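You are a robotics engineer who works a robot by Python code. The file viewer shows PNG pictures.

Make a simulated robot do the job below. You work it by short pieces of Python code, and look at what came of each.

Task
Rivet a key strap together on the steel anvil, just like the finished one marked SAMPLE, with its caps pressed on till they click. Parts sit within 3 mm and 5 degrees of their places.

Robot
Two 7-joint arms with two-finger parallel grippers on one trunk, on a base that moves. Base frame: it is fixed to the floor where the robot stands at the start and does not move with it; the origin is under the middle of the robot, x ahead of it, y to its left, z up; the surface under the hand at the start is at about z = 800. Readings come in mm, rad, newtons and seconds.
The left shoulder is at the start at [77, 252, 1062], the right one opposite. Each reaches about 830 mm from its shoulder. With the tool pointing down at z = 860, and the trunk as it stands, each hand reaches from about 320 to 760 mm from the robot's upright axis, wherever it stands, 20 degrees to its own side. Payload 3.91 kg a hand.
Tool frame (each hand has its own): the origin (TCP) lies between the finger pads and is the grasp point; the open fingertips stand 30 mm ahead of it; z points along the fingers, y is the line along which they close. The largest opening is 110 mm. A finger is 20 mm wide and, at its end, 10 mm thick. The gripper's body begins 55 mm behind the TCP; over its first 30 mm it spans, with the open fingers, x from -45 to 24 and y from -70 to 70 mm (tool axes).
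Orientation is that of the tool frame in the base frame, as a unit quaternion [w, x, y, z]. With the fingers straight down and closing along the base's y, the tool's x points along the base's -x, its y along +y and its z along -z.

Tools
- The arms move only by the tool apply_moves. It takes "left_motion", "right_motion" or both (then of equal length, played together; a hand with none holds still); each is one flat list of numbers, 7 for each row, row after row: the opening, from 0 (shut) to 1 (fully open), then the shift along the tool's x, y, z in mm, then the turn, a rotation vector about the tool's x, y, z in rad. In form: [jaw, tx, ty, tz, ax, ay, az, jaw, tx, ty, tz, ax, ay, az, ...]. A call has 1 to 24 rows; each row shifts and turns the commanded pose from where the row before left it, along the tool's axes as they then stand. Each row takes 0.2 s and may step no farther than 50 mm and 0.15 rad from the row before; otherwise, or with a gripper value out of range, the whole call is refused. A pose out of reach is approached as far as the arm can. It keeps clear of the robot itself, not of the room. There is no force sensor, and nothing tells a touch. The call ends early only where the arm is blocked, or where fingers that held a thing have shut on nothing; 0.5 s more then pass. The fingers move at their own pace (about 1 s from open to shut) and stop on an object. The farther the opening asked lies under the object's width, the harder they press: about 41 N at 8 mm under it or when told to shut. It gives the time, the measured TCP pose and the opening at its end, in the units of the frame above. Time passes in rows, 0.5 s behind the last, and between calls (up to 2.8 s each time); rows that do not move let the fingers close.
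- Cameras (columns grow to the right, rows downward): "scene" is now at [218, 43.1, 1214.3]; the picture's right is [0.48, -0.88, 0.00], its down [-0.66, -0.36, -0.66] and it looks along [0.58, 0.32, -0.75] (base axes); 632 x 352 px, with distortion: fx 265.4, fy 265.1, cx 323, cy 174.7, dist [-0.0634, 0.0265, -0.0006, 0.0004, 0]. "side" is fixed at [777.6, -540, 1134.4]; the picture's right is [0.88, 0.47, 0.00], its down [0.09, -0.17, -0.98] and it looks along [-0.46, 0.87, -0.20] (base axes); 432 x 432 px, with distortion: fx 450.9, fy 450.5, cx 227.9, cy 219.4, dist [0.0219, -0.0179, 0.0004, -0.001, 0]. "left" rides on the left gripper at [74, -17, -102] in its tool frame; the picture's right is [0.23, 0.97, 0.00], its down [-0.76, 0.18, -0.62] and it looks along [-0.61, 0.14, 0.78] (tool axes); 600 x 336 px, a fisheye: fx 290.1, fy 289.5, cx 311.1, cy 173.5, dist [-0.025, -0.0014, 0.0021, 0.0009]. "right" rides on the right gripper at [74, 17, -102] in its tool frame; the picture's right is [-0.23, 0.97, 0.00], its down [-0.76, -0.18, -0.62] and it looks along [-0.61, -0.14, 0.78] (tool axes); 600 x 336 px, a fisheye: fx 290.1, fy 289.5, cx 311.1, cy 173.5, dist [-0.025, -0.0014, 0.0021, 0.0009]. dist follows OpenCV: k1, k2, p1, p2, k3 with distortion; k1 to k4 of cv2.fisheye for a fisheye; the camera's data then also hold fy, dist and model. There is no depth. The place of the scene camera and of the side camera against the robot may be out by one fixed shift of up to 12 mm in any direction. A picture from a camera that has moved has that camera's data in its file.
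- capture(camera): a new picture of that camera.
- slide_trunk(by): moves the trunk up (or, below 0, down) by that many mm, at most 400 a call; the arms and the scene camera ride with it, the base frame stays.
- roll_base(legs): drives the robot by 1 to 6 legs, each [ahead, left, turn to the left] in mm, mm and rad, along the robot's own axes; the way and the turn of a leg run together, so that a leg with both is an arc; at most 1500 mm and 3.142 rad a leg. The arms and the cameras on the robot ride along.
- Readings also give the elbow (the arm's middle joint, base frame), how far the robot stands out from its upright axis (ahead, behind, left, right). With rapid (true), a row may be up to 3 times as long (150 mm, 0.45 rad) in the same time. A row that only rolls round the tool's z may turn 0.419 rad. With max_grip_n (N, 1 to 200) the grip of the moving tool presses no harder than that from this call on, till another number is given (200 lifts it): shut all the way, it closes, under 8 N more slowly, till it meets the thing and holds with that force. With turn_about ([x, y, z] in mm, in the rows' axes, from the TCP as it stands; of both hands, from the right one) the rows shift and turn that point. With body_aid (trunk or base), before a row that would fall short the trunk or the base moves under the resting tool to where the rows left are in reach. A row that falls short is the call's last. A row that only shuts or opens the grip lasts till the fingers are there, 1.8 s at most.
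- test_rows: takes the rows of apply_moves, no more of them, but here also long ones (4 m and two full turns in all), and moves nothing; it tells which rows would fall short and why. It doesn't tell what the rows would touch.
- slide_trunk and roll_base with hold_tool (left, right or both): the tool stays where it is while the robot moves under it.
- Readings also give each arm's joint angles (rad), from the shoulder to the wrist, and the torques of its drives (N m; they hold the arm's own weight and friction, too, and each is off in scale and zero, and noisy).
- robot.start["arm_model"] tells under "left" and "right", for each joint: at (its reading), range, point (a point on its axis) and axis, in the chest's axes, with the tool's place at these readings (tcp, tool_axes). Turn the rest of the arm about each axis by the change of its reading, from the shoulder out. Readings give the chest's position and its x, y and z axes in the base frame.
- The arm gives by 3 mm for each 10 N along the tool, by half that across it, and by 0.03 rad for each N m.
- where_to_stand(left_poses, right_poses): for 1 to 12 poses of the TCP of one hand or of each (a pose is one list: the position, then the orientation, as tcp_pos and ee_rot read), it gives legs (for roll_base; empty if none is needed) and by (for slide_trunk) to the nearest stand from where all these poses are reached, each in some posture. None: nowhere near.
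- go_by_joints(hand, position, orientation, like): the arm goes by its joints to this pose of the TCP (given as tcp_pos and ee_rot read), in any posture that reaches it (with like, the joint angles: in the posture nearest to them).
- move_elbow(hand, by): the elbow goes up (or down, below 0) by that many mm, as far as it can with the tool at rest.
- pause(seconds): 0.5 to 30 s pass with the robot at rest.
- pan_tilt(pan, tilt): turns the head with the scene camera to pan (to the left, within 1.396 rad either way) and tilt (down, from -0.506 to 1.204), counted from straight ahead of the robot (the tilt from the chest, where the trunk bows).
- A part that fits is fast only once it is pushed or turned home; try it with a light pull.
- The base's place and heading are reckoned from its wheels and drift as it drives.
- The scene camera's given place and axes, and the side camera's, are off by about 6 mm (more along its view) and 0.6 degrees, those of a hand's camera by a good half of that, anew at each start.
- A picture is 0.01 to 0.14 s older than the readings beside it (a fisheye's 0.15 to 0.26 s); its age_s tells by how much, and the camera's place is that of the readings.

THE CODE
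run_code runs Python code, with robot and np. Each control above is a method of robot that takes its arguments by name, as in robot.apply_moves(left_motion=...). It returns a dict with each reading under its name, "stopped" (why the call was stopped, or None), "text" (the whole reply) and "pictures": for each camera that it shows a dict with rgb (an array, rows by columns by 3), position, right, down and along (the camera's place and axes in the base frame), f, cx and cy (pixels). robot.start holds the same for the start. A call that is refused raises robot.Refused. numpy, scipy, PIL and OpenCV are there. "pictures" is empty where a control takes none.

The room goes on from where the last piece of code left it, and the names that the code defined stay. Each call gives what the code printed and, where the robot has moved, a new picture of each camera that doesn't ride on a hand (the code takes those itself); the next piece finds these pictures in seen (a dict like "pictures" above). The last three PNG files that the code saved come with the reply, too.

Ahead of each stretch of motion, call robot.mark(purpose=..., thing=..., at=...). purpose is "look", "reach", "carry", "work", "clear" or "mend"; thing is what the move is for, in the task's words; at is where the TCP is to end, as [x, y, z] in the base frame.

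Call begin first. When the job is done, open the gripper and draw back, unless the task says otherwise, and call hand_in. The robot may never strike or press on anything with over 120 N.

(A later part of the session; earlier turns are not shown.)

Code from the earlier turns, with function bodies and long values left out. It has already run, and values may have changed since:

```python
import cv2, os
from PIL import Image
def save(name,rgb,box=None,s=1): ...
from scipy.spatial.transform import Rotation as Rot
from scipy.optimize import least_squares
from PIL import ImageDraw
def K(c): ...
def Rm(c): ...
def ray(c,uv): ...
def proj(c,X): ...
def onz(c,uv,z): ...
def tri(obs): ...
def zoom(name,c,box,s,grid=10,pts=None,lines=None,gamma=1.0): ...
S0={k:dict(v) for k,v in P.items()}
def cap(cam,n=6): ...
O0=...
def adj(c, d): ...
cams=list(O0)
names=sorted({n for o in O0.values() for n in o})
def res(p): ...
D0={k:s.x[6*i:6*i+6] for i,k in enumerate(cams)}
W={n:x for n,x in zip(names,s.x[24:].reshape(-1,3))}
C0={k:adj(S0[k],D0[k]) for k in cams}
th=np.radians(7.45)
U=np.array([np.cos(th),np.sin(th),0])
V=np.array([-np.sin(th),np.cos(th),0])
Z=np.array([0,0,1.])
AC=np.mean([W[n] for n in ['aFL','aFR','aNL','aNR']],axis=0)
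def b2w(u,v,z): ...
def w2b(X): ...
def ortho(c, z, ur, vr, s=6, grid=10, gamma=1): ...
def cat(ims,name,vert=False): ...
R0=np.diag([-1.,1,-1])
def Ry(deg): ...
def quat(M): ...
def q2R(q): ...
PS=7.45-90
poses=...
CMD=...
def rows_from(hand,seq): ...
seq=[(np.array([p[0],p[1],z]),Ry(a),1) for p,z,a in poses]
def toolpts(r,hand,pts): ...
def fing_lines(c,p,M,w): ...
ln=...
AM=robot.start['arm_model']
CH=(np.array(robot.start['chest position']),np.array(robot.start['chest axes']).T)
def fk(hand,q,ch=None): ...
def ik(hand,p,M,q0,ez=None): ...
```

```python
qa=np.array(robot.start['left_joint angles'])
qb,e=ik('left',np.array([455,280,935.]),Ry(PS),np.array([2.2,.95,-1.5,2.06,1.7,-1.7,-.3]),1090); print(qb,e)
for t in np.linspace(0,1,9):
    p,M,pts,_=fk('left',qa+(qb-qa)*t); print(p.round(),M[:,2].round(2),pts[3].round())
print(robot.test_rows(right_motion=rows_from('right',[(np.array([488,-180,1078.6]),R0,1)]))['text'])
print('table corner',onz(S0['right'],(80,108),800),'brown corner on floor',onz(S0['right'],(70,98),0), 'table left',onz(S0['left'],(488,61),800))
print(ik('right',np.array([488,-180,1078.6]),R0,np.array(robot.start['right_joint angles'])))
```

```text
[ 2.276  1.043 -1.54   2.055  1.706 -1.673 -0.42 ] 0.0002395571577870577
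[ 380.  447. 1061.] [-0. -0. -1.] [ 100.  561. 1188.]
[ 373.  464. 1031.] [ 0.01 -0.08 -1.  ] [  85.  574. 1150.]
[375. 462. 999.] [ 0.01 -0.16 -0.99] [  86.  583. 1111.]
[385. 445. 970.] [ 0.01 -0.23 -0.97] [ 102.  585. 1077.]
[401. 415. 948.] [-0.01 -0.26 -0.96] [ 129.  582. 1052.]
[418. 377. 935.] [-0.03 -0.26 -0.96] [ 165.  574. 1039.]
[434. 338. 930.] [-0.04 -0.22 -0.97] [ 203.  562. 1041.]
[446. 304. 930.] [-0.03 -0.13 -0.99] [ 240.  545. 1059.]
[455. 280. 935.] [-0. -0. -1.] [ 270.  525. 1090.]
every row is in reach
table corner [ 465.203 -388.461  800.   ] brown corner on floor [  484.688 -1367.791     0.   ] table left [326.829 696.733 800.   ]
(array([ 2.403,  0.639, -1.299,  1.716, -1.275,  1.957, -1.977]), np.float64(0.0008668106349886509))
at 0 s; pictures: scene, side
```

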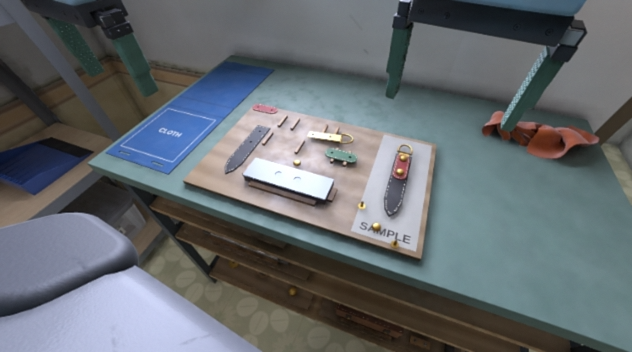

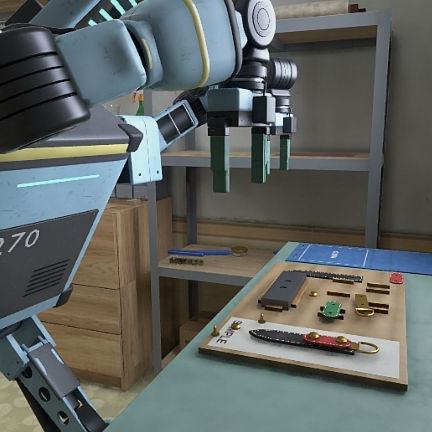

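```python
def show(r,hand='left'):
    p=np.array(r[hand+'_tcp_pos']); M=q2R(r[hand+'_ee_rot'])
    print('stopped',r['stopped'],'t',r['time'],'tcp',p,'err',(p-CMD[hand][0]).round(2),'roterr',Rot.from_matrix(M@CMD[hand][1].T).as_rotvec().round(4),'w',r[hand+'_gripper_width'])
    print('  q',r[hand+'_joint angles'],'tau',r[hand+'_joint torques'],'chest',r['chest position'],'base',r['robot x, y, heading'])
SH={}
def shot(name,r,cams_=('left',),n=6):
    d={'r':r,'cmd':(CMD['left'][0].copy(),CMD['left'][1].copy())}
    for k in cams_: d[k]=cap(k,n)
    SH[name]=d; return d
SH['s0']=dict(S0,r=robot.start,cmd=(CMD['left'][0].copy(),R0.copy()))
robot.mark(purpose='reach',thing='first rivet post',at=[494,110,849])
r=robot.go_by_joints(hand='left',position=[455,280,935],orientation=quat(Ry(PS)),like=[float(x) for x in qb])
CMD['left']=[np.array([455,280,935.]),Ry(PS)]
print(r['text']); show(r)
d=shot('s1',r,('left','scene','side','right'))
zoom('a.png',d['left'],(0,0,600,336),3,grid=20)
zoom('b.png',d['right'],(300,0,600,200),4,grid=20)
```

```text
time: 4.0
left_tcp_pos: [453.8, 279.6, 935.5]
left_ee_rot: [-0.001, 0.659, 0.752, 0.001]
left_gripper_width: 110.1
left_joint angles: [2.211, 1.037, -1.466, 2.049, 1.686, -1.707, -0.419]
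left_joint torques: [14.45, -0.91, 6.42, -1.14, -0.31, 0.03, 0.2]
left_elbow: [269.0, 523.6, 1078.8]
right_tcp_pos: [488.0, 41.7, 1078.5]
right_ee_rot: [0.0, 0.0, 1.0, 0.0]
right_gripper_width: 110.1
right_joint angles: [2.421, 0.03, -1.314, 1.3, -1.353, 1.895, -1.799]
right_joint torques: [14.82, 0.06, 8.78, -1.58, -0.08, -0.33, 0.1]
right_elbow: [397.0, -233.4, 1164.1]
trunk travel left (down, up): [-325.0, 190.0]
robot x, y, heading: [1.4, 2.7, -0.001]
stands out: [534.0, 311.0, 592.0, 314.0]
chest position: [61.7, 0.3, 1072.4]
chest axes: [[0.8457, 0.0, -0.5337], [0.0, 1.0, 0.0], [0.5337, 0.0, 0.8457]]
head pan, tilt: [0.499, 0.846]
stopped None t 4.0 tcp [453.8 279.6 935.5] err [-1.2 -0.4  0.5] roterr [0.003 0.    0.002] w 110.1
  q [2.211, 1.037, -1.466, 2.049, 1.686, -1.707, -0.419] tau [14.45, -0.91, 6.42, -1.14, -0.31, 0.03, 0.2] chest [61.7, 0.3, 1072.4] base [1.4, 2.7, -0.001]
at 4 s; pictures: scene, side, a.png, b.png
```

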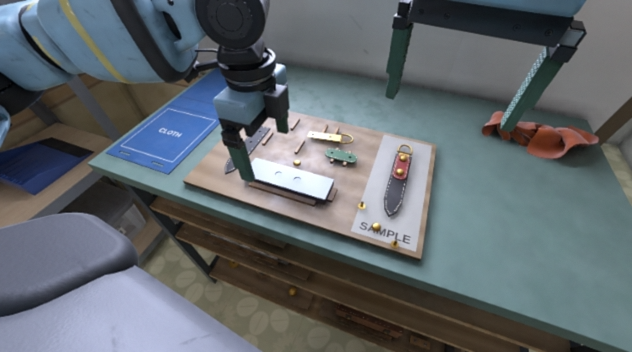

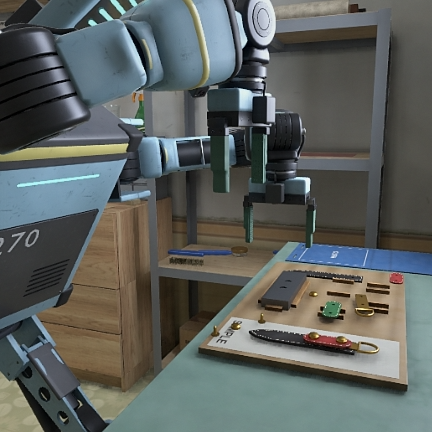

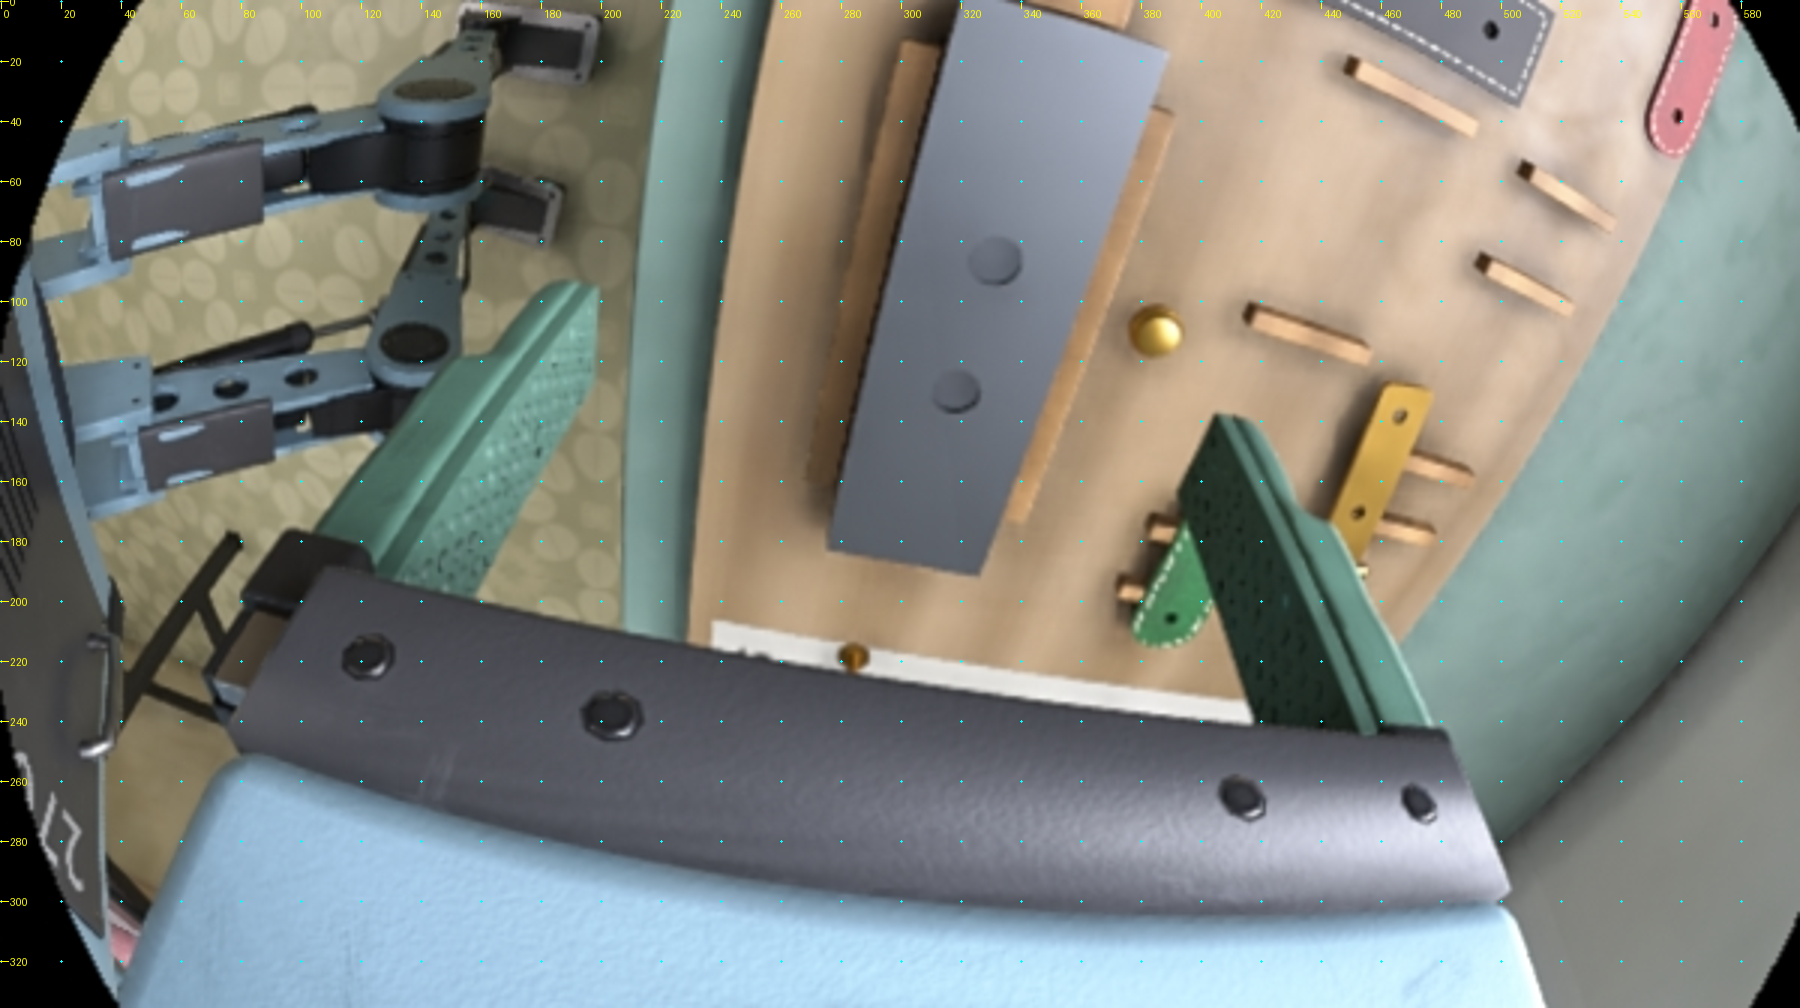

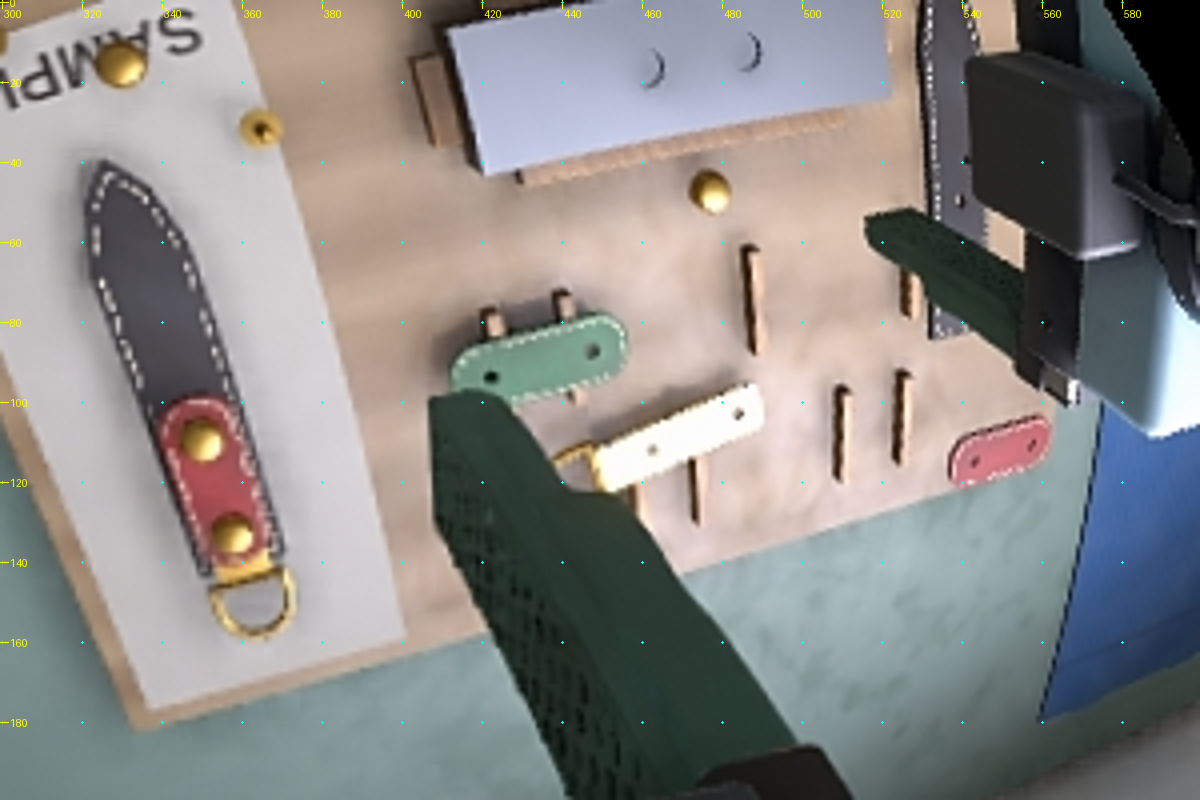

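```python
c=SH['s1']['left']
zoom('a.png',c,(230,70,410,230),8)
zoom('b.png',c,(380,0,590,185),7)
cat([zoom(None,c,(175,85,210,135),16,gamma=.8),zoom(None,c,(385,128,420,178),16,gamma=.6)],'c.png')
```

```text
at 4 s; pictures: a.png, b.png, c.png
```

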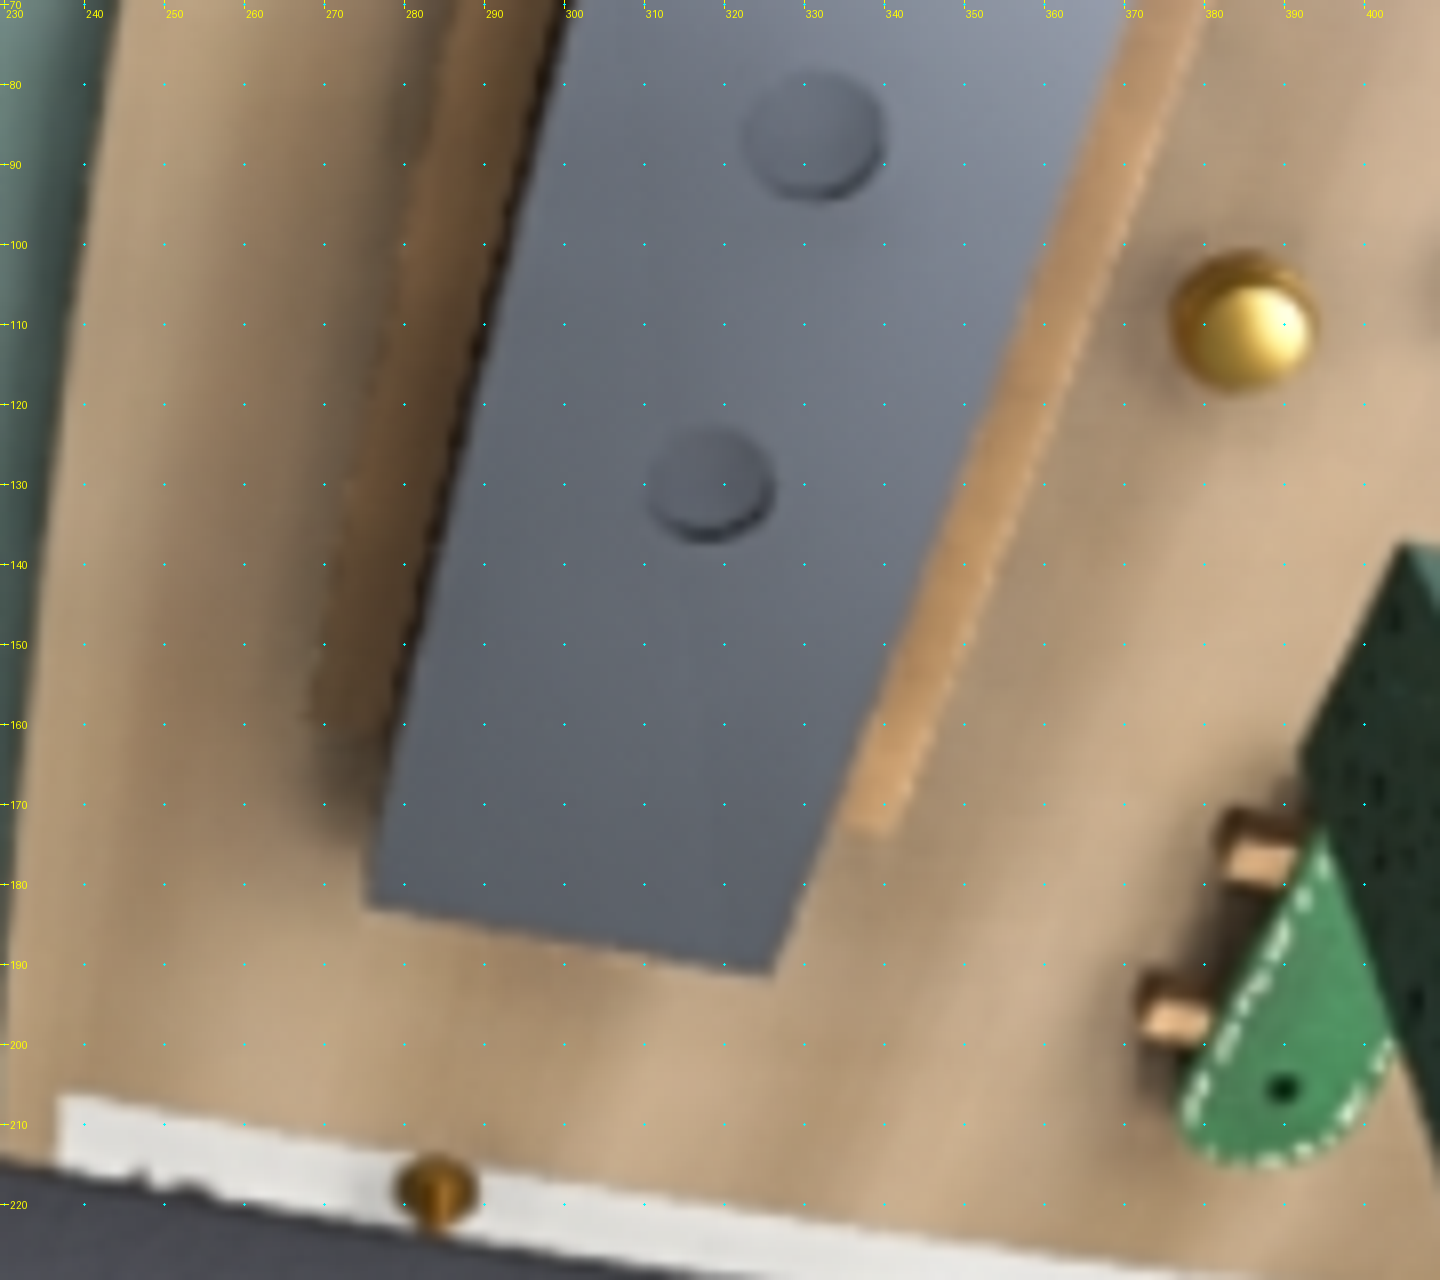

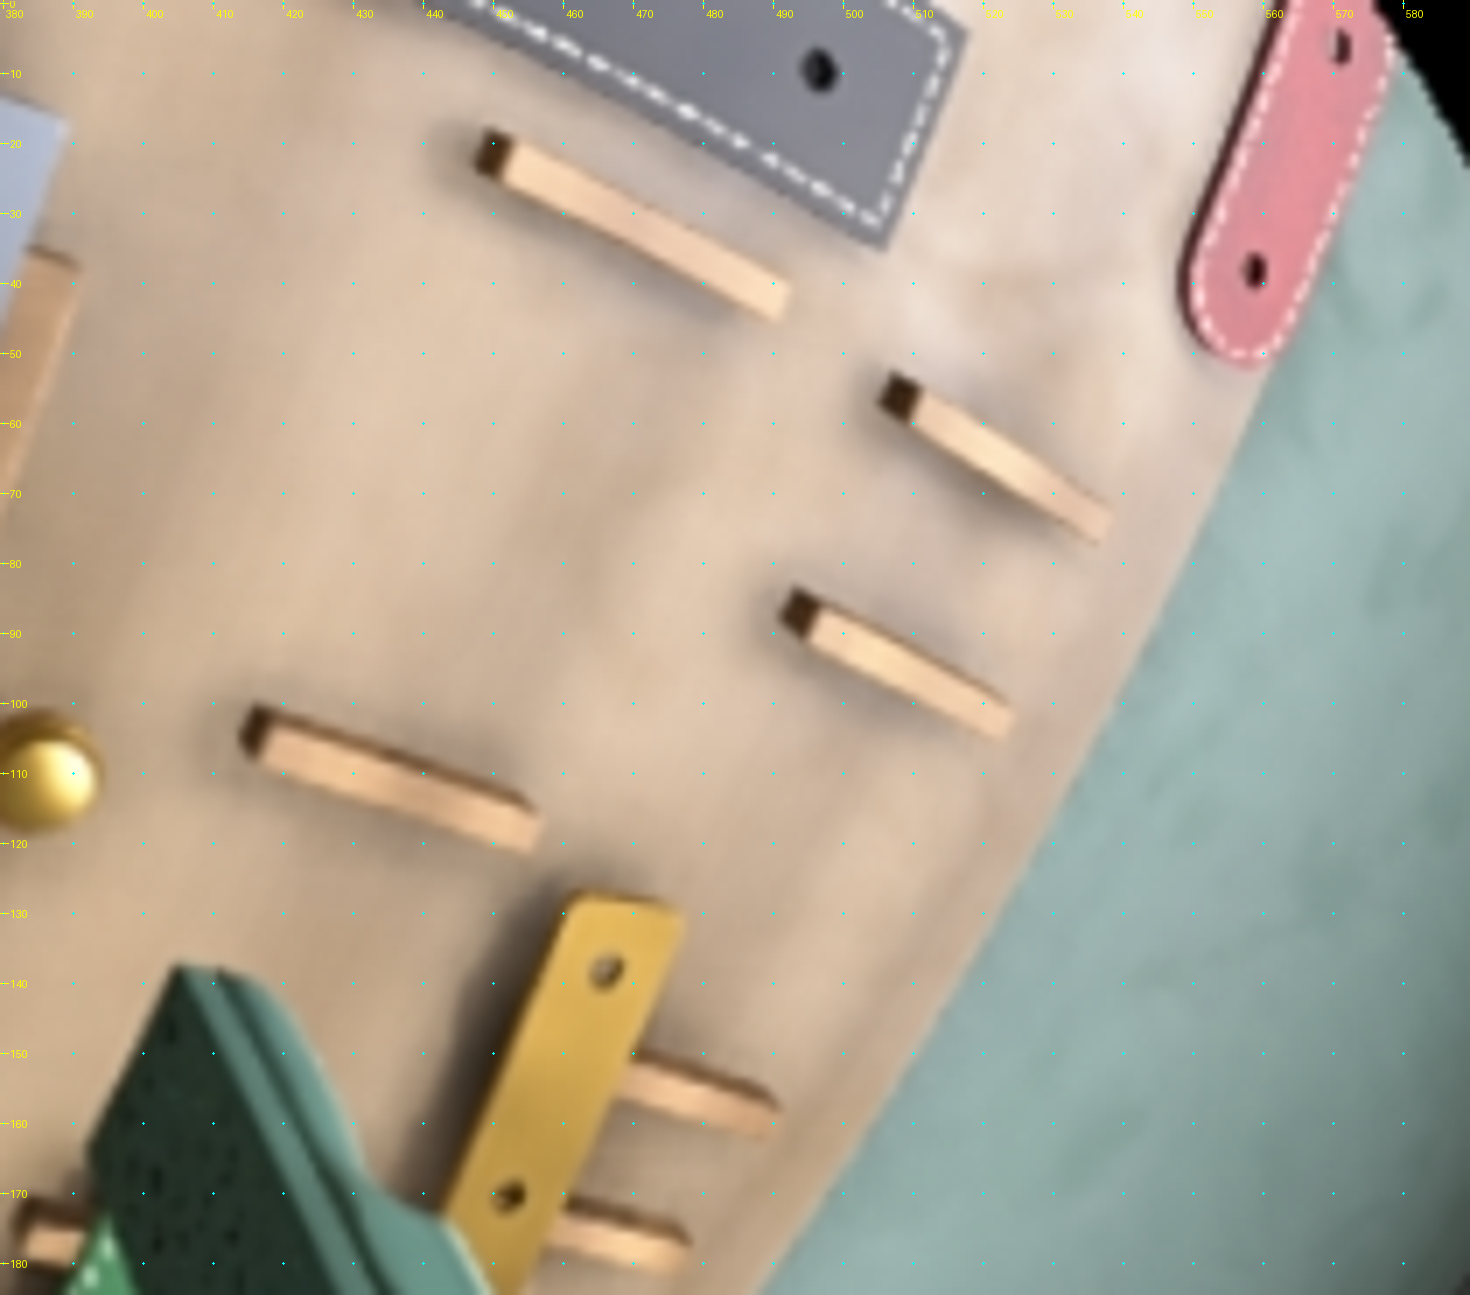

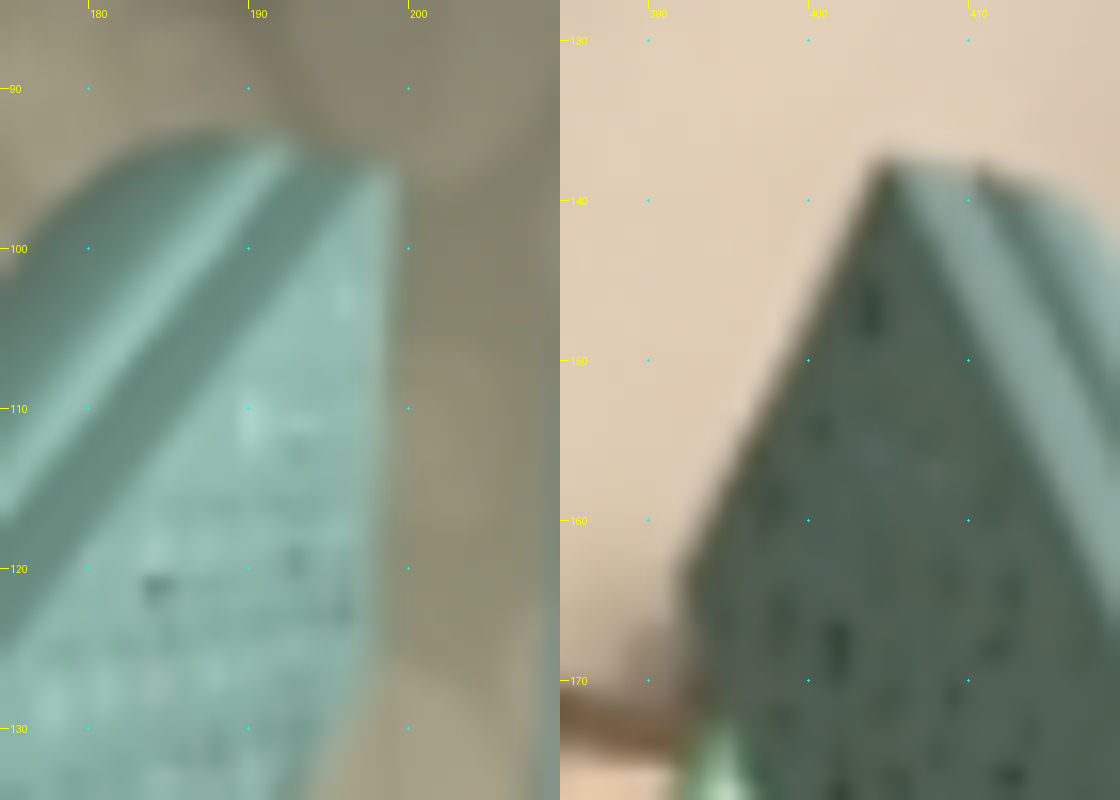

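```python
def nomHE(hand):
    ts=[];Rs=[]
    for k,d in SH.items():
        if hand in d:
            M=q2R(d['r'][hand+'_ee_rot']); ts.append(M.T@(d[hand]['position']-d['r'][hand+'_tcp_pos'])); Rs.append(M.T@Rm(d[hand]))
    return np.mean(ts,axis=0),Rot.from_matrix(Rs).mean().as_matrix(),np.array(ts)
print(nomHE('left'))
HE={h:nomHE(h)[:2] for h in ('left','right')}
def toolpose(d,hand='left'):
    return np.array(d['r'][hand+'_tcp_pos'],float),Rm(d[hand])@HE[hand][1].T
OBS={('s0',k):dict(v) for k,v in O0.items()}
OBS[('s1','left')]=dict(recL=(331.3,86.5),recR=(318.3,130),aNR=(275,182.8),aFR=(326.1,191.7),gR=(389.9,205.6),pNL=(236.8,206.1),postA=(283.9,218.4),cap1=(384.9,109.8),aFL=(389.4,16.8),sEnd=(496.4,9.4),redR=(558.5,38.1),redL=(570.8,6.1),brL=(465.9,138.4),brR=(452.2,170.5))
# finger corners: (shot,cam): list of (sx,sy,uv)
FOBS={('s1','left'):[(1,-1,(199.3,94.8)),(-1,-1,(197.6,127.0)),(1,1,(404.2,136.7)),(-1,1,(391.6,163.5))]}
def movecam(c,p,e):
    # e: world shift and world rotation of the tool about the TCP p
    c=dict(c); Q=Rot.from_rotvec(e[3:]).as_matrix(); M=Q@Rm(c)
    c['position']=p+e[:3]+Q@(c['position']-p); c['right'],c['down'],c['along']=M.T; return c
EXTRA=[]
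def BA(verbose=True,sp=0.4,sr=0.002):
    global DC,EP,W,FP
    keys=list(dict.fromkeys(list(OBS)+list(FOBS)))
    ls=sorted({s for s,k in keys if k=='left'}|{s for s,k in FOBS})
    nm=sorted({n for o in OBS.values() for n in o}); ix={n:i for i,n in enumerate(nm)}
    n0=27+6*len(ls)
    def unpack(p): return {k:p[6*i:6*i+6] for i,k in enumerate(cams)},p[24:27],{s:p[27+6*i:33+6*i] for i,s in enumerate(ls)},p[n0:].reshape(-1,3)
    TP={s:toolpose(SH[s]) for s in ls}
    def res(p,pr=False):
        D,F,E,X=unpack(p); r=[]
        for key in keys:
            s,k=key; c=adj(SH[s][k],D[k])
            if k=='left': c=movecam(c,TP[s][0],E[s])
            if key in OBS:
                o=OBS[key]; e=proj(c,X[[ix[n] for n in o]])-np.array(list(o.values())); r.append(e.ravel()/0.3)
                if pr: print(key,'rms',np.sqrt((e**2).mean()).round(2),{n:tuple(x.round(1)) for n,x in zip(o,e) if np.abs(x).max()>.6})
            if key in FOBS:
                w=SH[s]['r']['left_gripper_width']; Q=Rot.from_rotvec(E[s][3:]).as_matrix()@TP[s][1]
                T=np.array([(a*(10+F[0]),b*(w/2+F[1]),30+F[2]) for a,b,_ in FOBS[key]])
                e=proj(c,TP[s][0]+E[s][:3]+T@Q.T)-np.array([u for _,_,u in FOBS[key]]); r.append(e.ravel()/0.35)
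                if pr: print(key,'fingers',e.round(1).tolist())
        for k in cams:
            sg=(7,.008) if k in('scene','side') else (3,.005)
            r+=[D[k][:3]/sg[0],D[k][3:]/sg[1]]
        r.append(F/np.array([.3,.4,.3]))
        for s in ls: r+=[E[s][:3]/sp,E[s][3:]/sr]
        g=lambda n:X[ix[n]]
        for grp in (['bNL','bNR','bFR'],['pFL','pFR','pNL','pNR'],['aFL','aFR','aNL','aNR','recL','recR']):
            z=np.array([g(n)[2] for n in grp]); r.append((z-z.mean())/0.1)
        for a,b in [('sIn','sEnd'),('redL','redR'),('brL','brR'),('gL','gR'),('recL','recR')]: r.append([(np.linalg.norm(g(a)-g(b))-40)/.2])
        for f in EXTRA: r.append(np.atleast_1d(f(g)))
        return np.concatenate(r)
    p0=np.r_[np.concatenate([DC[k] for k in cams]),FP,np.concatenate([EP.get(s,np.zeros(6)) for s in ls]),np.concatenate([W[n] for n in nm])]
    s=least_squares(res,p0,x_scale='jac',loss='soft_l1',f_scale=2,max_nfev=25)
    DC,FP,E,X=unpack(s.x); EP.update(E); W.update({n:X[ix[n]] for n in nm})
    if verbose:
        res(s.x,True); print('left',DC['left'],'F',FP)
        for k in E: print(k,E[k][:3].round(2),(E[k][3:]*1000).round(1))
        cov=np.linalg.pinv(s.jac.T@s.jac); sd=np.sqrt(np.diag(cov)); print('sd HE',sd[12:18],'sd rec',sd[n0+3*ix['recL']:][:3])
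DC=dict(D0); EP={}; FP=np.zeros(3); W['recL']=b2w(0,20,828.8); W['recR']=b2w(0,-20,828.8)
BA()
for n in W: print(n,W[n].round(1),end='; ')
```

```text
(array([  74.599,  -15.819, -102.319]), array([[ 0.227, -0.761, -0.608],
       [ 0.974,  0.178,  0.141],
       [ 0.001, -0.624,  0.781]]), array([[  73.695,  -16.7  , -102.548],
       [  75.502,  -14.938, -102.09 ]]))
('s0', 'scene') rms 0.19 {}
('s0', 'side') rms 0.16 {}
('s0', 'left') rms 0.16 {}
('s0', 'right') rms 0.16 {}
('s1', 'left') rms 0.12 {}
('s1', 'left') fingers [[-0.2, 0.1], [0.2, -0.1], [0.1, -0.2], [-0.3, 0.2]]
left [ 1.167 -0.006  1.625 -0.002  0.01   0.001] F [-0.36   0.426 -0.027]
s0 [-0.47  0.05  0.07] [-0.1  2.1 -1. ]
s1 [ 0.58 -0.14 -0.04] [-1.9 -1.8  1.8]
sd HE [0.411 0.406 0.929 0.002 0.002 0.001] sd rec [0.653 0.68  1.277]
aFL [492.9 349.5 829.7]; aFR [513.9 181.4 829.7]; aNL [442.8 343.2 829.7]; aNR [464.6 174.9 829.7]; bFR [729.1  28.2 811.7]; bNL [384.1 455.7 811.7]; bNR [443.1  -8.6 811.7]; brL [618.6 285.4 822.6]; brR [629.6 247.  822.5]; cap1 [530.9 275.  815.3]; cap2 [463.   75.2 815.1]; gL [584.3 220.5 823.6]; gR [589.4 180.8 823.4]; pFL [704.2 144.9 812.4]; pFR [717.8  35.6 812.4]; pNL [436.9 111.4 812.4]; pNR [451.    2.2 812.4]; postA [491.9 113.8 814.4]; postB [446.3  36.7 814.4]; redL [657.2 470.9 816. ]; redR [661.7 431.2 816.1]; sEnd [577.1 405.4 817.1]; sIn [537.5 400.1 817.3]; sTip [438.  388.3 815.2]; scF [632.2  80.5 828. ]; scN [592.5  75.6 827.7]; tipA [491.6 114.6 828.9]; tipB [445.9  37.8 827.8]; recL [476.2 281.9 829.7]; recR [481.4 242.2 829.7];
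at 4 s; pictures: none, as the robot has not moved
```

```python
x=robot.capture(camera='left'); print(x['text'],x['taken']); print({a:b for a,b in x['pictures']['left'].items() if a!='rgb'})
print({a:b for a,b in SH['s1']['left'].items() if a!='rgb'})
t=robot.test_rows(left_motion=[1,0,0,0,0,0,0]); print({k:v for k,v in t.items() if k!='pictures'})
print(np.abs(x['pictures']['left']['rgb']-SH['s1']['left']['rgb']).mean())
g0=cv2.cvtColor(SH['s1']['left']['rgb'].astype(np.float32),cv2.COLOR_RGB2GRAY)[20:190,240:390]; g1=cv2.cvtColor(x['pictures']['left']['rgb'].astype(np.float32),cv2.COLOR_RGB2GRAY)[20:190,240:390]
print(cv2.findTransformECC(g0,g1,np.eye(2,3,dtype=np.float32),cv2.MOTION_TRANSLATION))
for s_ in SH:
    r_=SH[s_]['r']; print(fk('left',r_['left_joint angles'],(np.array(r_['chest position']),np.array(r_['chest axes']).T))[0],r_['left_tcp_pos'])
print(nomHE('right')); print(SH['s1']['scene']['position'],SH['s1']['scene']['along'],S0['scene']['along'])
```

```text
taken 
{'position': array([ 429.1,  352.2, 1037.8]), 'right': array([ 0.936,  0.352, -0.   ]), 'down': array([ 0.276, -0.732,  0.623]), 'along': array([ 0.22 , -0.583, -0.782]), 'f': 290.1, 'cx': 311.1, 'cy': 173.5, 'fy': 289.5, 'dist': array([-0.025, -0.001,  0.002,  0.001]), 'model': 'fisheye', 'age_s': 0.198}
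{'position': array([ 429.1,  352.2, 1037.8]), 'right': array([ 0.936,  0.352, -0.   ]), 'down': array([ 0.276, -0.732,  0.623]), 'along': array([ 0.22 , -0.583, -0.782]), 'f': 290.1, 'cx': 311.1, 'cy': 173.5, 'fy': 289.5, 'dist': array([-0.025, -0.001,  0.002,  0.001]), 'model': 'fisheye', 'age_s': 0.198}
{'stopped': None, 'text': 'every row is in reach', 'every row is in reach': ''}
3.330386078042328
(0.9999581937469065, array([[ 1.   ,  0.   , -0.003],
       [ 0.   ,  1.   , -0.004]], dtype=float32))
[ 379.721  446.656 1060.652] [377.9, 446.9, 1061.8]
[456.48  280.192 934.239] [453.8, 279.6, 935.5]
(array([  73. ,   16.8, -102.7]), array([[-0.228, -0.761, -0.608],
       [ 0.974, -0.178, -0.143],
       [ 0.001, -0.624,  0.781]]), array([[  73. ,   16.8, -102.7],
       [  73. ,   16.8, -102.7]]))
[ 218.    43.1 1214.6] [ 0.582  0.317 -0.749] [ 0.582  0.317 -0.749]
at 4 s; pictures: scene, side
```

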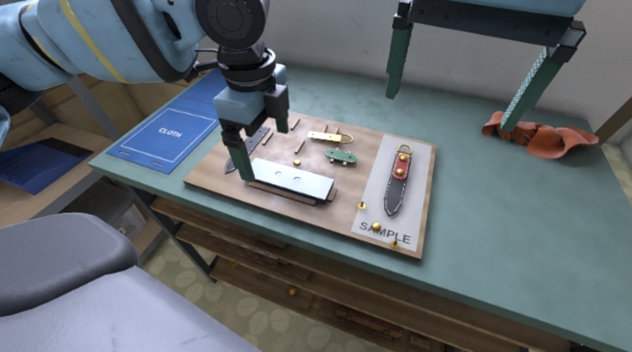

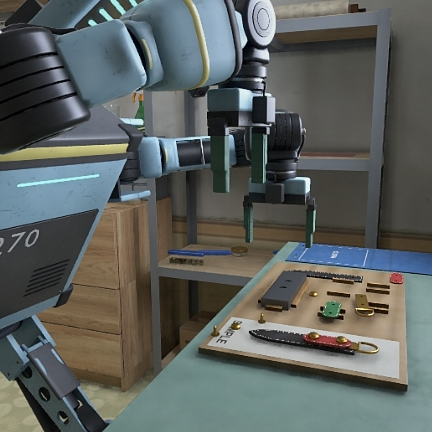

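```python
HE['left']=(np.array([74,-17,-102.4]),HE['left'][1])
def toolpose(d,hand='left'):
    M=Rm(d[hand])@HE[hand][1].T
    return d[hand]['position']-M@HE[hand][0],M
from scipy.special import comb
def plan(hand,ctrl,M1,j0,j1,n=None,vmax=38,rwin=(0,1),jwin=(0,1)):
    # Bezier from the commanded pose through control points, eased
    p0,M0=CMD[hand]; Pn=np.array([p0]+[np.array(c,float) for c in ctrl]); k=len(Pn)-1
    t=np.linspace(0,1,400); B=sum(comb(k,i)*(t**i*(1-t)**(k-i))[:,None]*Pn[i] for i in range(k+1))
    L=np.r_[0,np.cumsum(np.linalg.norm(np.diff(B,axis=0),axis=1))]+1e-9*t
    rv=Rot.from_matrix(M0.T@M1).as_rotvec()
    def make(n):
        x=np.arange(n)+.5; v=np.minimum(1,np.minimum(x/2.2,(n-x)/3.0)); s=np.cumsum(v)/v.sum(); out=[]
        for a in s:
            q=np.array([np.interp(a*L[-1],L,B[:,i]) for i in range(3)])
            fr=np.clip((a-rwin[0])/(rwin[1]-rwin[0]),0,1); fj=np.clip((a-jwin[0])/(jwin[1]-jwin[0]),0,1)
            out.append((q,M0@Rot.from_rotvec(rv*fr).as_matrix(),j0+(j1-j0)*fj))
        return out
    if n: return make(n)
    for n in range(1,60):
        o=make(n); rw=np.array(rows_from(hand,o)).reshape(-1,7)
        if np.linalg.norm(rw[:,1:4],axis=1).max()<=vmax and np.linalg.norm(rw[:,4:],axis=1).max()<=.145: return o
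JAW={'left':1.0}
def run(seq,rseq=None,**kw):
    a=dict(left_motion=rows_from('left',seq))
    if rseq: a['right_motion']=rows_from('right',rseq)
    r=robot.apply_moves(**a,**kw)
    CMD['left']=[seq[-1][0].copy(),seq[-1][1].copy()]; JAW['left']=seq[-1][2]
    if rseq: CMD['right']=[rseq[-1][0].copy(),rseq[-1][1].copy()]
    show(r); return r
BA()
AC=np.mean([W[n] for n in ['aFL','aFR','aNL','aNR']],axis=0); print(AC,W['postA'],W['bNL'])
tgt=W['postA']-3*V; tgt[2]=872
robot.mark(purpose='reach',thing='first rivet post',at=[float(tgt[0]),float(tgt[1]),849])
seq=plan('left',[tgt+[0,10,45],tgt],Ry(PS),1,22/110,n=10,jwin=(0,.8))
rseq=plan('right',[[488,-180,1078.6]],R0,1,1,n=8); rseq+= [rseq[-1]]*2
r=run(seq,rseq)
d=shot('s2',r,('left','scene','side'))
print(toolpose(d)[0])
zoom('a.png',d['left'],(0,0,600,336),3,grid=20)
```

```text
('s0', 'scene') rms 0.2 {}
('s0', 'side') rms 0.16 {}
('s0', 'left') rms 0.15 {}
('s0', 'right') rms 0.16 {}
('s1', 'left') rms 0.12 {}
('s1', 'left') fingers [[-0.2, 0.0], [0.3, -0.2], [0.2, -0.1], [-0.3, 0.3]]
left [ 3.423 -1.099  1.826 -0.003  0.01  -0.   ] F [-0.393  0.214 -0.034]
s0 [-0.01 -0.04  0.15] [-0.8  0.5 -0.2]
s1 [ 0.05 -0.03 -0.13] [-0.9 -1.1  1.9]
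sd HE [0.405 0.388 0.869 0.002 0.002 0.001] sd rec [0.55  0.65  1.205]
[480.051 263.121 827.585] [493.719 113.758 812.181] [384.611 457.549 809.488]
stopped None t 6.3 tcp [494.  110.1 871.6] err [-0.11 -0.68 -0.4 ] roterr [-0.006 -0.    -0.001] w 22.8
  q [2.112, 0.539, -1.545, 1.822, 1.557, -1.585, -0.157] tau [18.9, 0.0, 6.53, 0.03, -0.37, 0.11, 0.24] chest [60.3, -0.5, 1074.6] base [1.4, 2.7, -0.001]
[494.18  110.813 871.428]
at 6 s; pictures: scene, side, a.png
```

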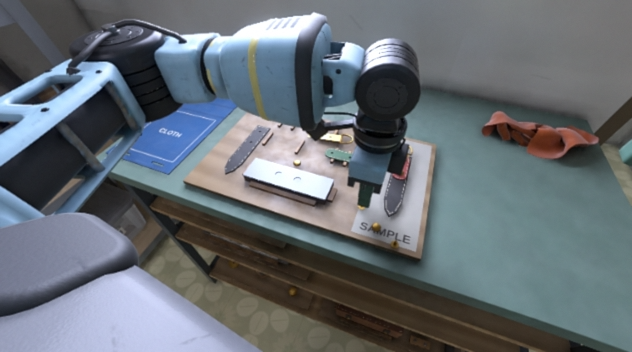

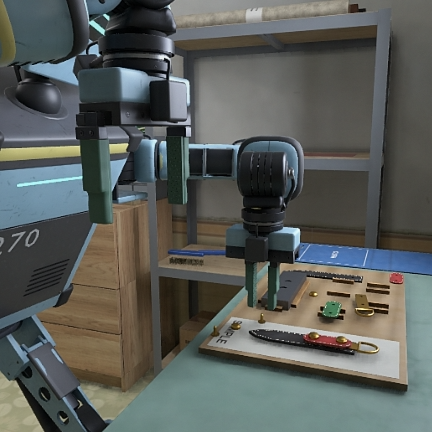

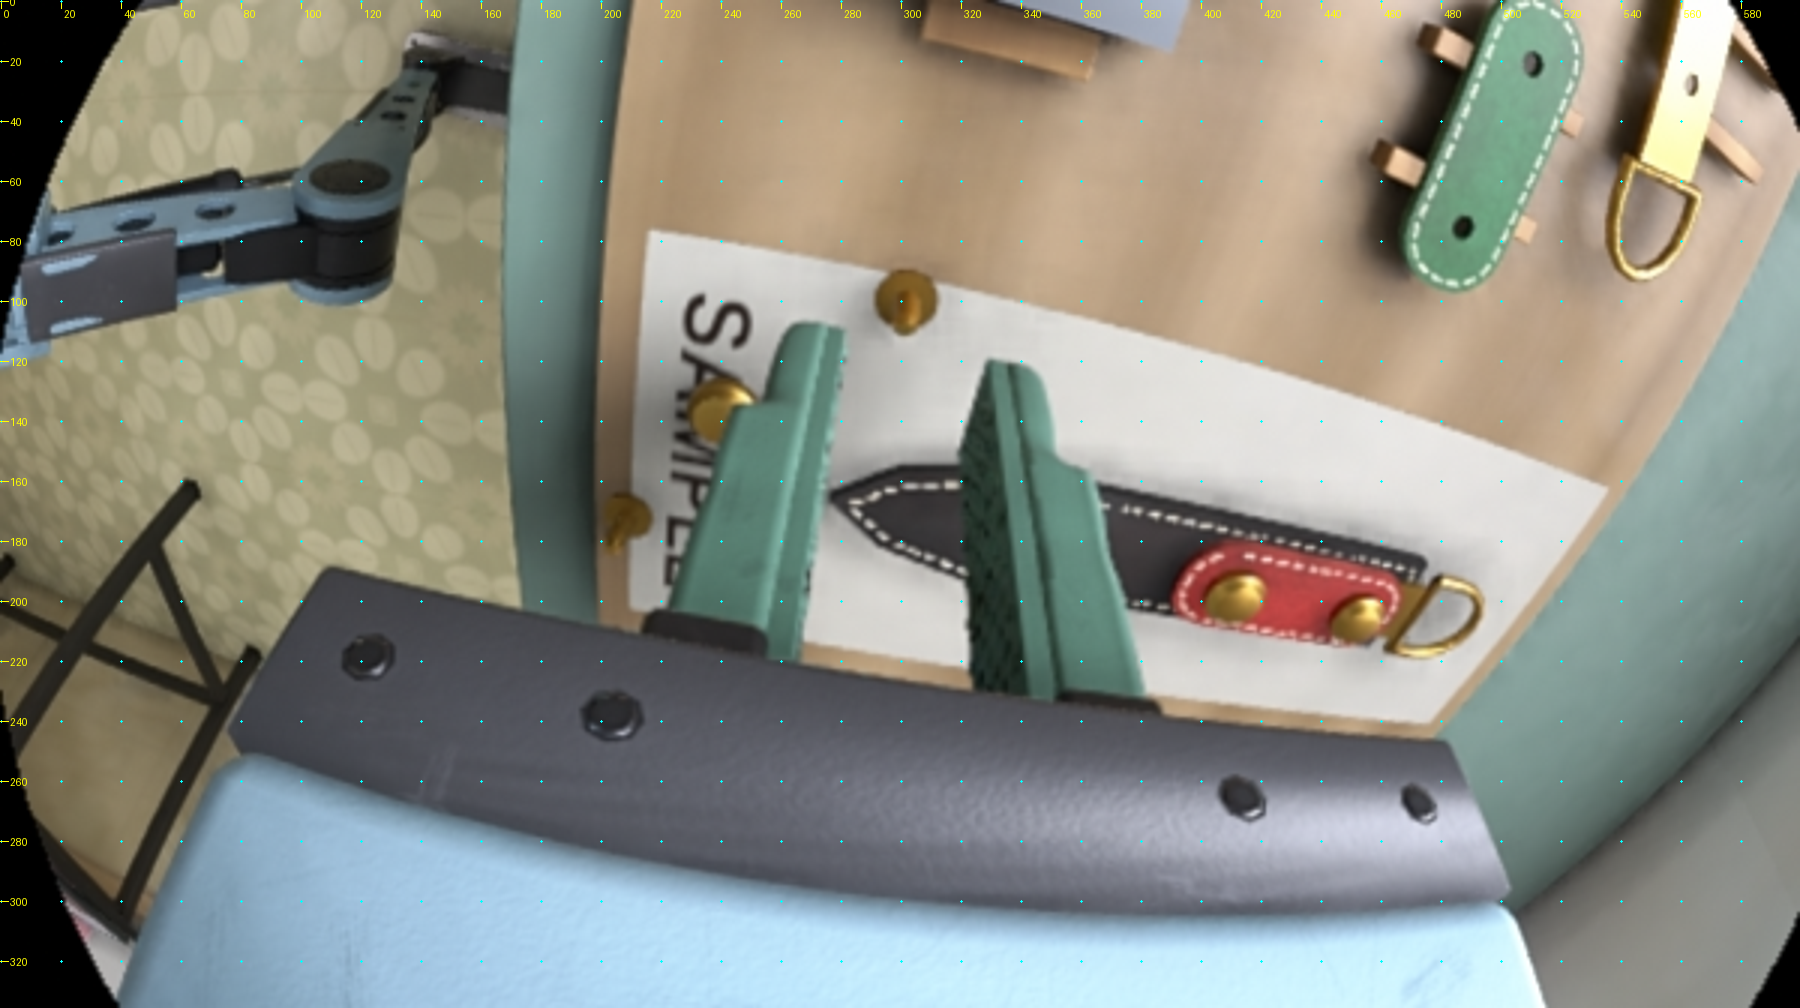

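```python
from scipy.ndimage import map_coordinates
def samp(c,p):
    return np.stack([map_coordinates(np.asarray(c['rgb'][...,k],float),[p[...,1],p[...,0]],order=3,mode='nearest') for k in range(3)],-1)
def edges(c,P3,N3,rng=1.5,wv=None):
    # search along N3 (mm) about the points P3 for the strongest colour edge
    t=np.linspace(-rng,rng,41); X=P3[:,None]+t[None,:,None]*N3[:,None]
    p=proj(c,X.reshape(-1,3)).reshape(len(P3),41,2); I=samp(c,p)
    G=np.gradient(I,axis=1); g=np.linalg.norm(G,axis=2) if wv is None else G@np.array(wv,float)
    k=np.argmax(g[:,1:-1],axis=1)+1; i=np.arange(len(P3)); a,b,cc=g[i,k-1],g[i,k],g[i,k+1]
    o=np.clip(.5*(a-cc)/(a-2*b+cc-1e-9),-1,1); tt=t[k]+o*(t[1]-t[0])
    H,Wd=c['rgb'].shape[:2]
    ok=(k>1)&(k<39)&(p[...,0].min(1)>0)&(p[...,1].min(1)>0)&(p[...,0].max(1)<Wd-1)&(p[...,1].max(1)<H-1)
    return P3+tt[:,None]*N3,ok,b/(t[1]-t[0])
def circ(c,X,r,rng=1.5,arc=(0,360),fixr=False,wv=None,it=3):
    X=np.array(X,float); a=np.radians(np.concatenate([np.arange(arc[i],arc[i+1],6) for i in range(0,len(arc),2)])); N=np.cos(a)[:,None]*U+np.sin(a)[:,None]*V
    for i in range(it):
        E,ok,g=edges(c,X+r*N,N,rng,wv); E=E[ok]
        s=least_squares(lambda p:np.r_[np.linalg.norm(E[:,:2]-p[:2],axis=1)-(r if fixr else p[2])],[X[0],X[1],r],loss='cauchy',f_scale=.15)
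        X[:2]=s.x[:2]; r=r if fixr else s.x[2]; rng=max(.8,rng*.7)
    return X,r,E,np.median(np.abs(s.fun))
def line(c,A,B,rng=2,wv=None,n=30):
    A=np.array(A,float);B=np.array(B,float); t=(B-A)/np.linalg.norm(B-A); nn=np.cross(Z,t)
    P3=A+np.linspace(0,1,n)[:,None]*(B-A); E,ok,g=edges(c,P3,np.tile(nn,(n,1)),rng,wv); E=E[ok]
    x=(E-A)@t; y=(E-A)@nn
    s=least_squares(lambda p:p[0]+p[1]*x-y,[np.median(y),0],loss='cauchy',f_scale=.15)
    d=t+s.x[1]*nn; return A+s.x[0]*nn,d/np.linalg.norm(d),E
def corner(c,X,d1,d2,L=(2,16),rng=2):
    a,da,E1=line(c,X+L[0]*d1,X+L[1]*d1,rng); b,db,E2=line(c,X+L[0]*d2,X+L[1]*d2,rng)
    t=np.linalg.lstsq(np.c_[da,-db],b-a,rcond=None)[0]; return a+t[0]*da,np.vstack([E1,E2])
def camof(s,k='left'):
    c=adj(SH[s][k],DC[k])
    return movecam(c,toolpose(SH[s])[0],EP[s]) if k=='left' and s in EP else c
def truetool(s):
    p,M=toolpose(SH[s]); e=EP.get(s,np.zeros(6)); return p+e[:3],Rot.from_rotvec(e[3:]).as_matrix()@M
CORN={'FL':(-U,-V),'FR':(-U,V),'NL':(U,-V),'NR':(U,V)}
RAD=dict(recL=7,recR=7,postA=6.5,postB=6.5)
def auto(s,nms,k='left',rng=2,out='a.png',half=14,sc=10,store=True):
    c=camof(s,k); ims=[]; o={}
    for n in nms:
        try:
            if n[0] in 'apb' and n[1:] in CORN: X,E=corner(c,W[n],*CORN[n[1:]],rng=rng); ex=''
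            else: X,r_,E,m=circ(c,W[n],RAD.get(n,2.8),rng); ex='r %.2f med %.2f'%(r_,m)
        except Exception as e: print(n,'fail',e); continue
        uv=proj(c,X); o[n]=tuple(uv); print(n,uv.round(2),'d',(X-W[n])[:2].round(2),ex)
        u,v=uv.round().astype(int); im=zoom(None,c,(u-half,v-half,u+half,v+half),sc,pts=list(proj(c,E[::2]))+[uv]); ImageDraw.Draw(im).text((40,im.height-15),n,fill=(255,255,255)); ims.append(im)
    if store: OBS.setdefault((s,k),{}).update(o)
    return cat([cat(ims[i:i+6],None) for i in range(0,len(ims),6)],out,True)
i1=auto('s1',['recL','recR','aNR','aFR','aFL','gR','sEnd','redR','redL','brL','brR'],rng=1.5,store=False)
i2=auto('s2',['aFR','pNL','pFL','pFR','pNR','gL','gR','brR','postA','postB'],rng=2.5,store=False)
cat([i1,i2],'a.png',True)
zoom('b.png',SH['s2']['left'],(255,80,355,165),14)
zoom('c.png',SH['s2']['side'],(235,280,295,335),18)
```

```text
recL [331.31  86.7 ] d [ 0.06 -0.12] r 6.99 med 0.10
recR [318.26 130.33] d [ 0.09 -0.34] r 6.94 med 0.09
aNR [274.05 182.5 ] d [-0.94 -0.02] 
aFR [325.65 192.06] d [-0.02 -0.6 ] 
aFL [389.65  17.2 ] d [ 0.46 -0.32] 
gR [389.8  205.42] d [-0.26  0.46] r 2.18 med 0.11
sEnd [496.49   9.62] d [0.23 0.06] r 2.65 med 0.07
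redR [558.76  38.2 ] d [0.35 0.17] r 2.57 med 0.06
redL [570.94   6.24] d [0.34 0.13] r 2.67 med 0.08
brL [466.12 138.36] d [0.12 0.04] r 2.83 med 0.09
brR [452.2  170.65] d [-0.02 -0.19] r 2.78 med 0.10
aFR [390.49  17.32] d [-1.2  -0.86] 
pNL [215.54  75.97] d [-0.25  0.46] 
numpy/_core/fromnumeric.py:3860: RuntimeWarning: Mean of empty slice.
  return _methods._mean(a, axis=axis, dtype=dtype,
numpy/_core/_methods.py:144: RuntimeWarning: invalid value encountered in scalar divide
  ret = ret.dtype.type(ret / rcount)
pFL fail Initial guess is outside of provided bounds
pFR fail Initial guess is outside of provided bounds
pNR [209.42 202.42] d [-1.    2.38] 
gL [510.46  20.94] d [-3.12 -1.73] r 2.74 med 0.04
gR [492.65  78.34] d [ 1.72 -0.51] r 2.45 med 0.18
brR [567.1   27.65] d [-0.44  0.48] r 2.05 med 0.22
postA [301.79  99.42] d [-1.27  0.67] r 6.51 med 0.13
postB [207.53 171.41] d [-1.65  2.07] r 7.50 med 0.18
at 6 s; pictures: a.png, b.png, c.png
```

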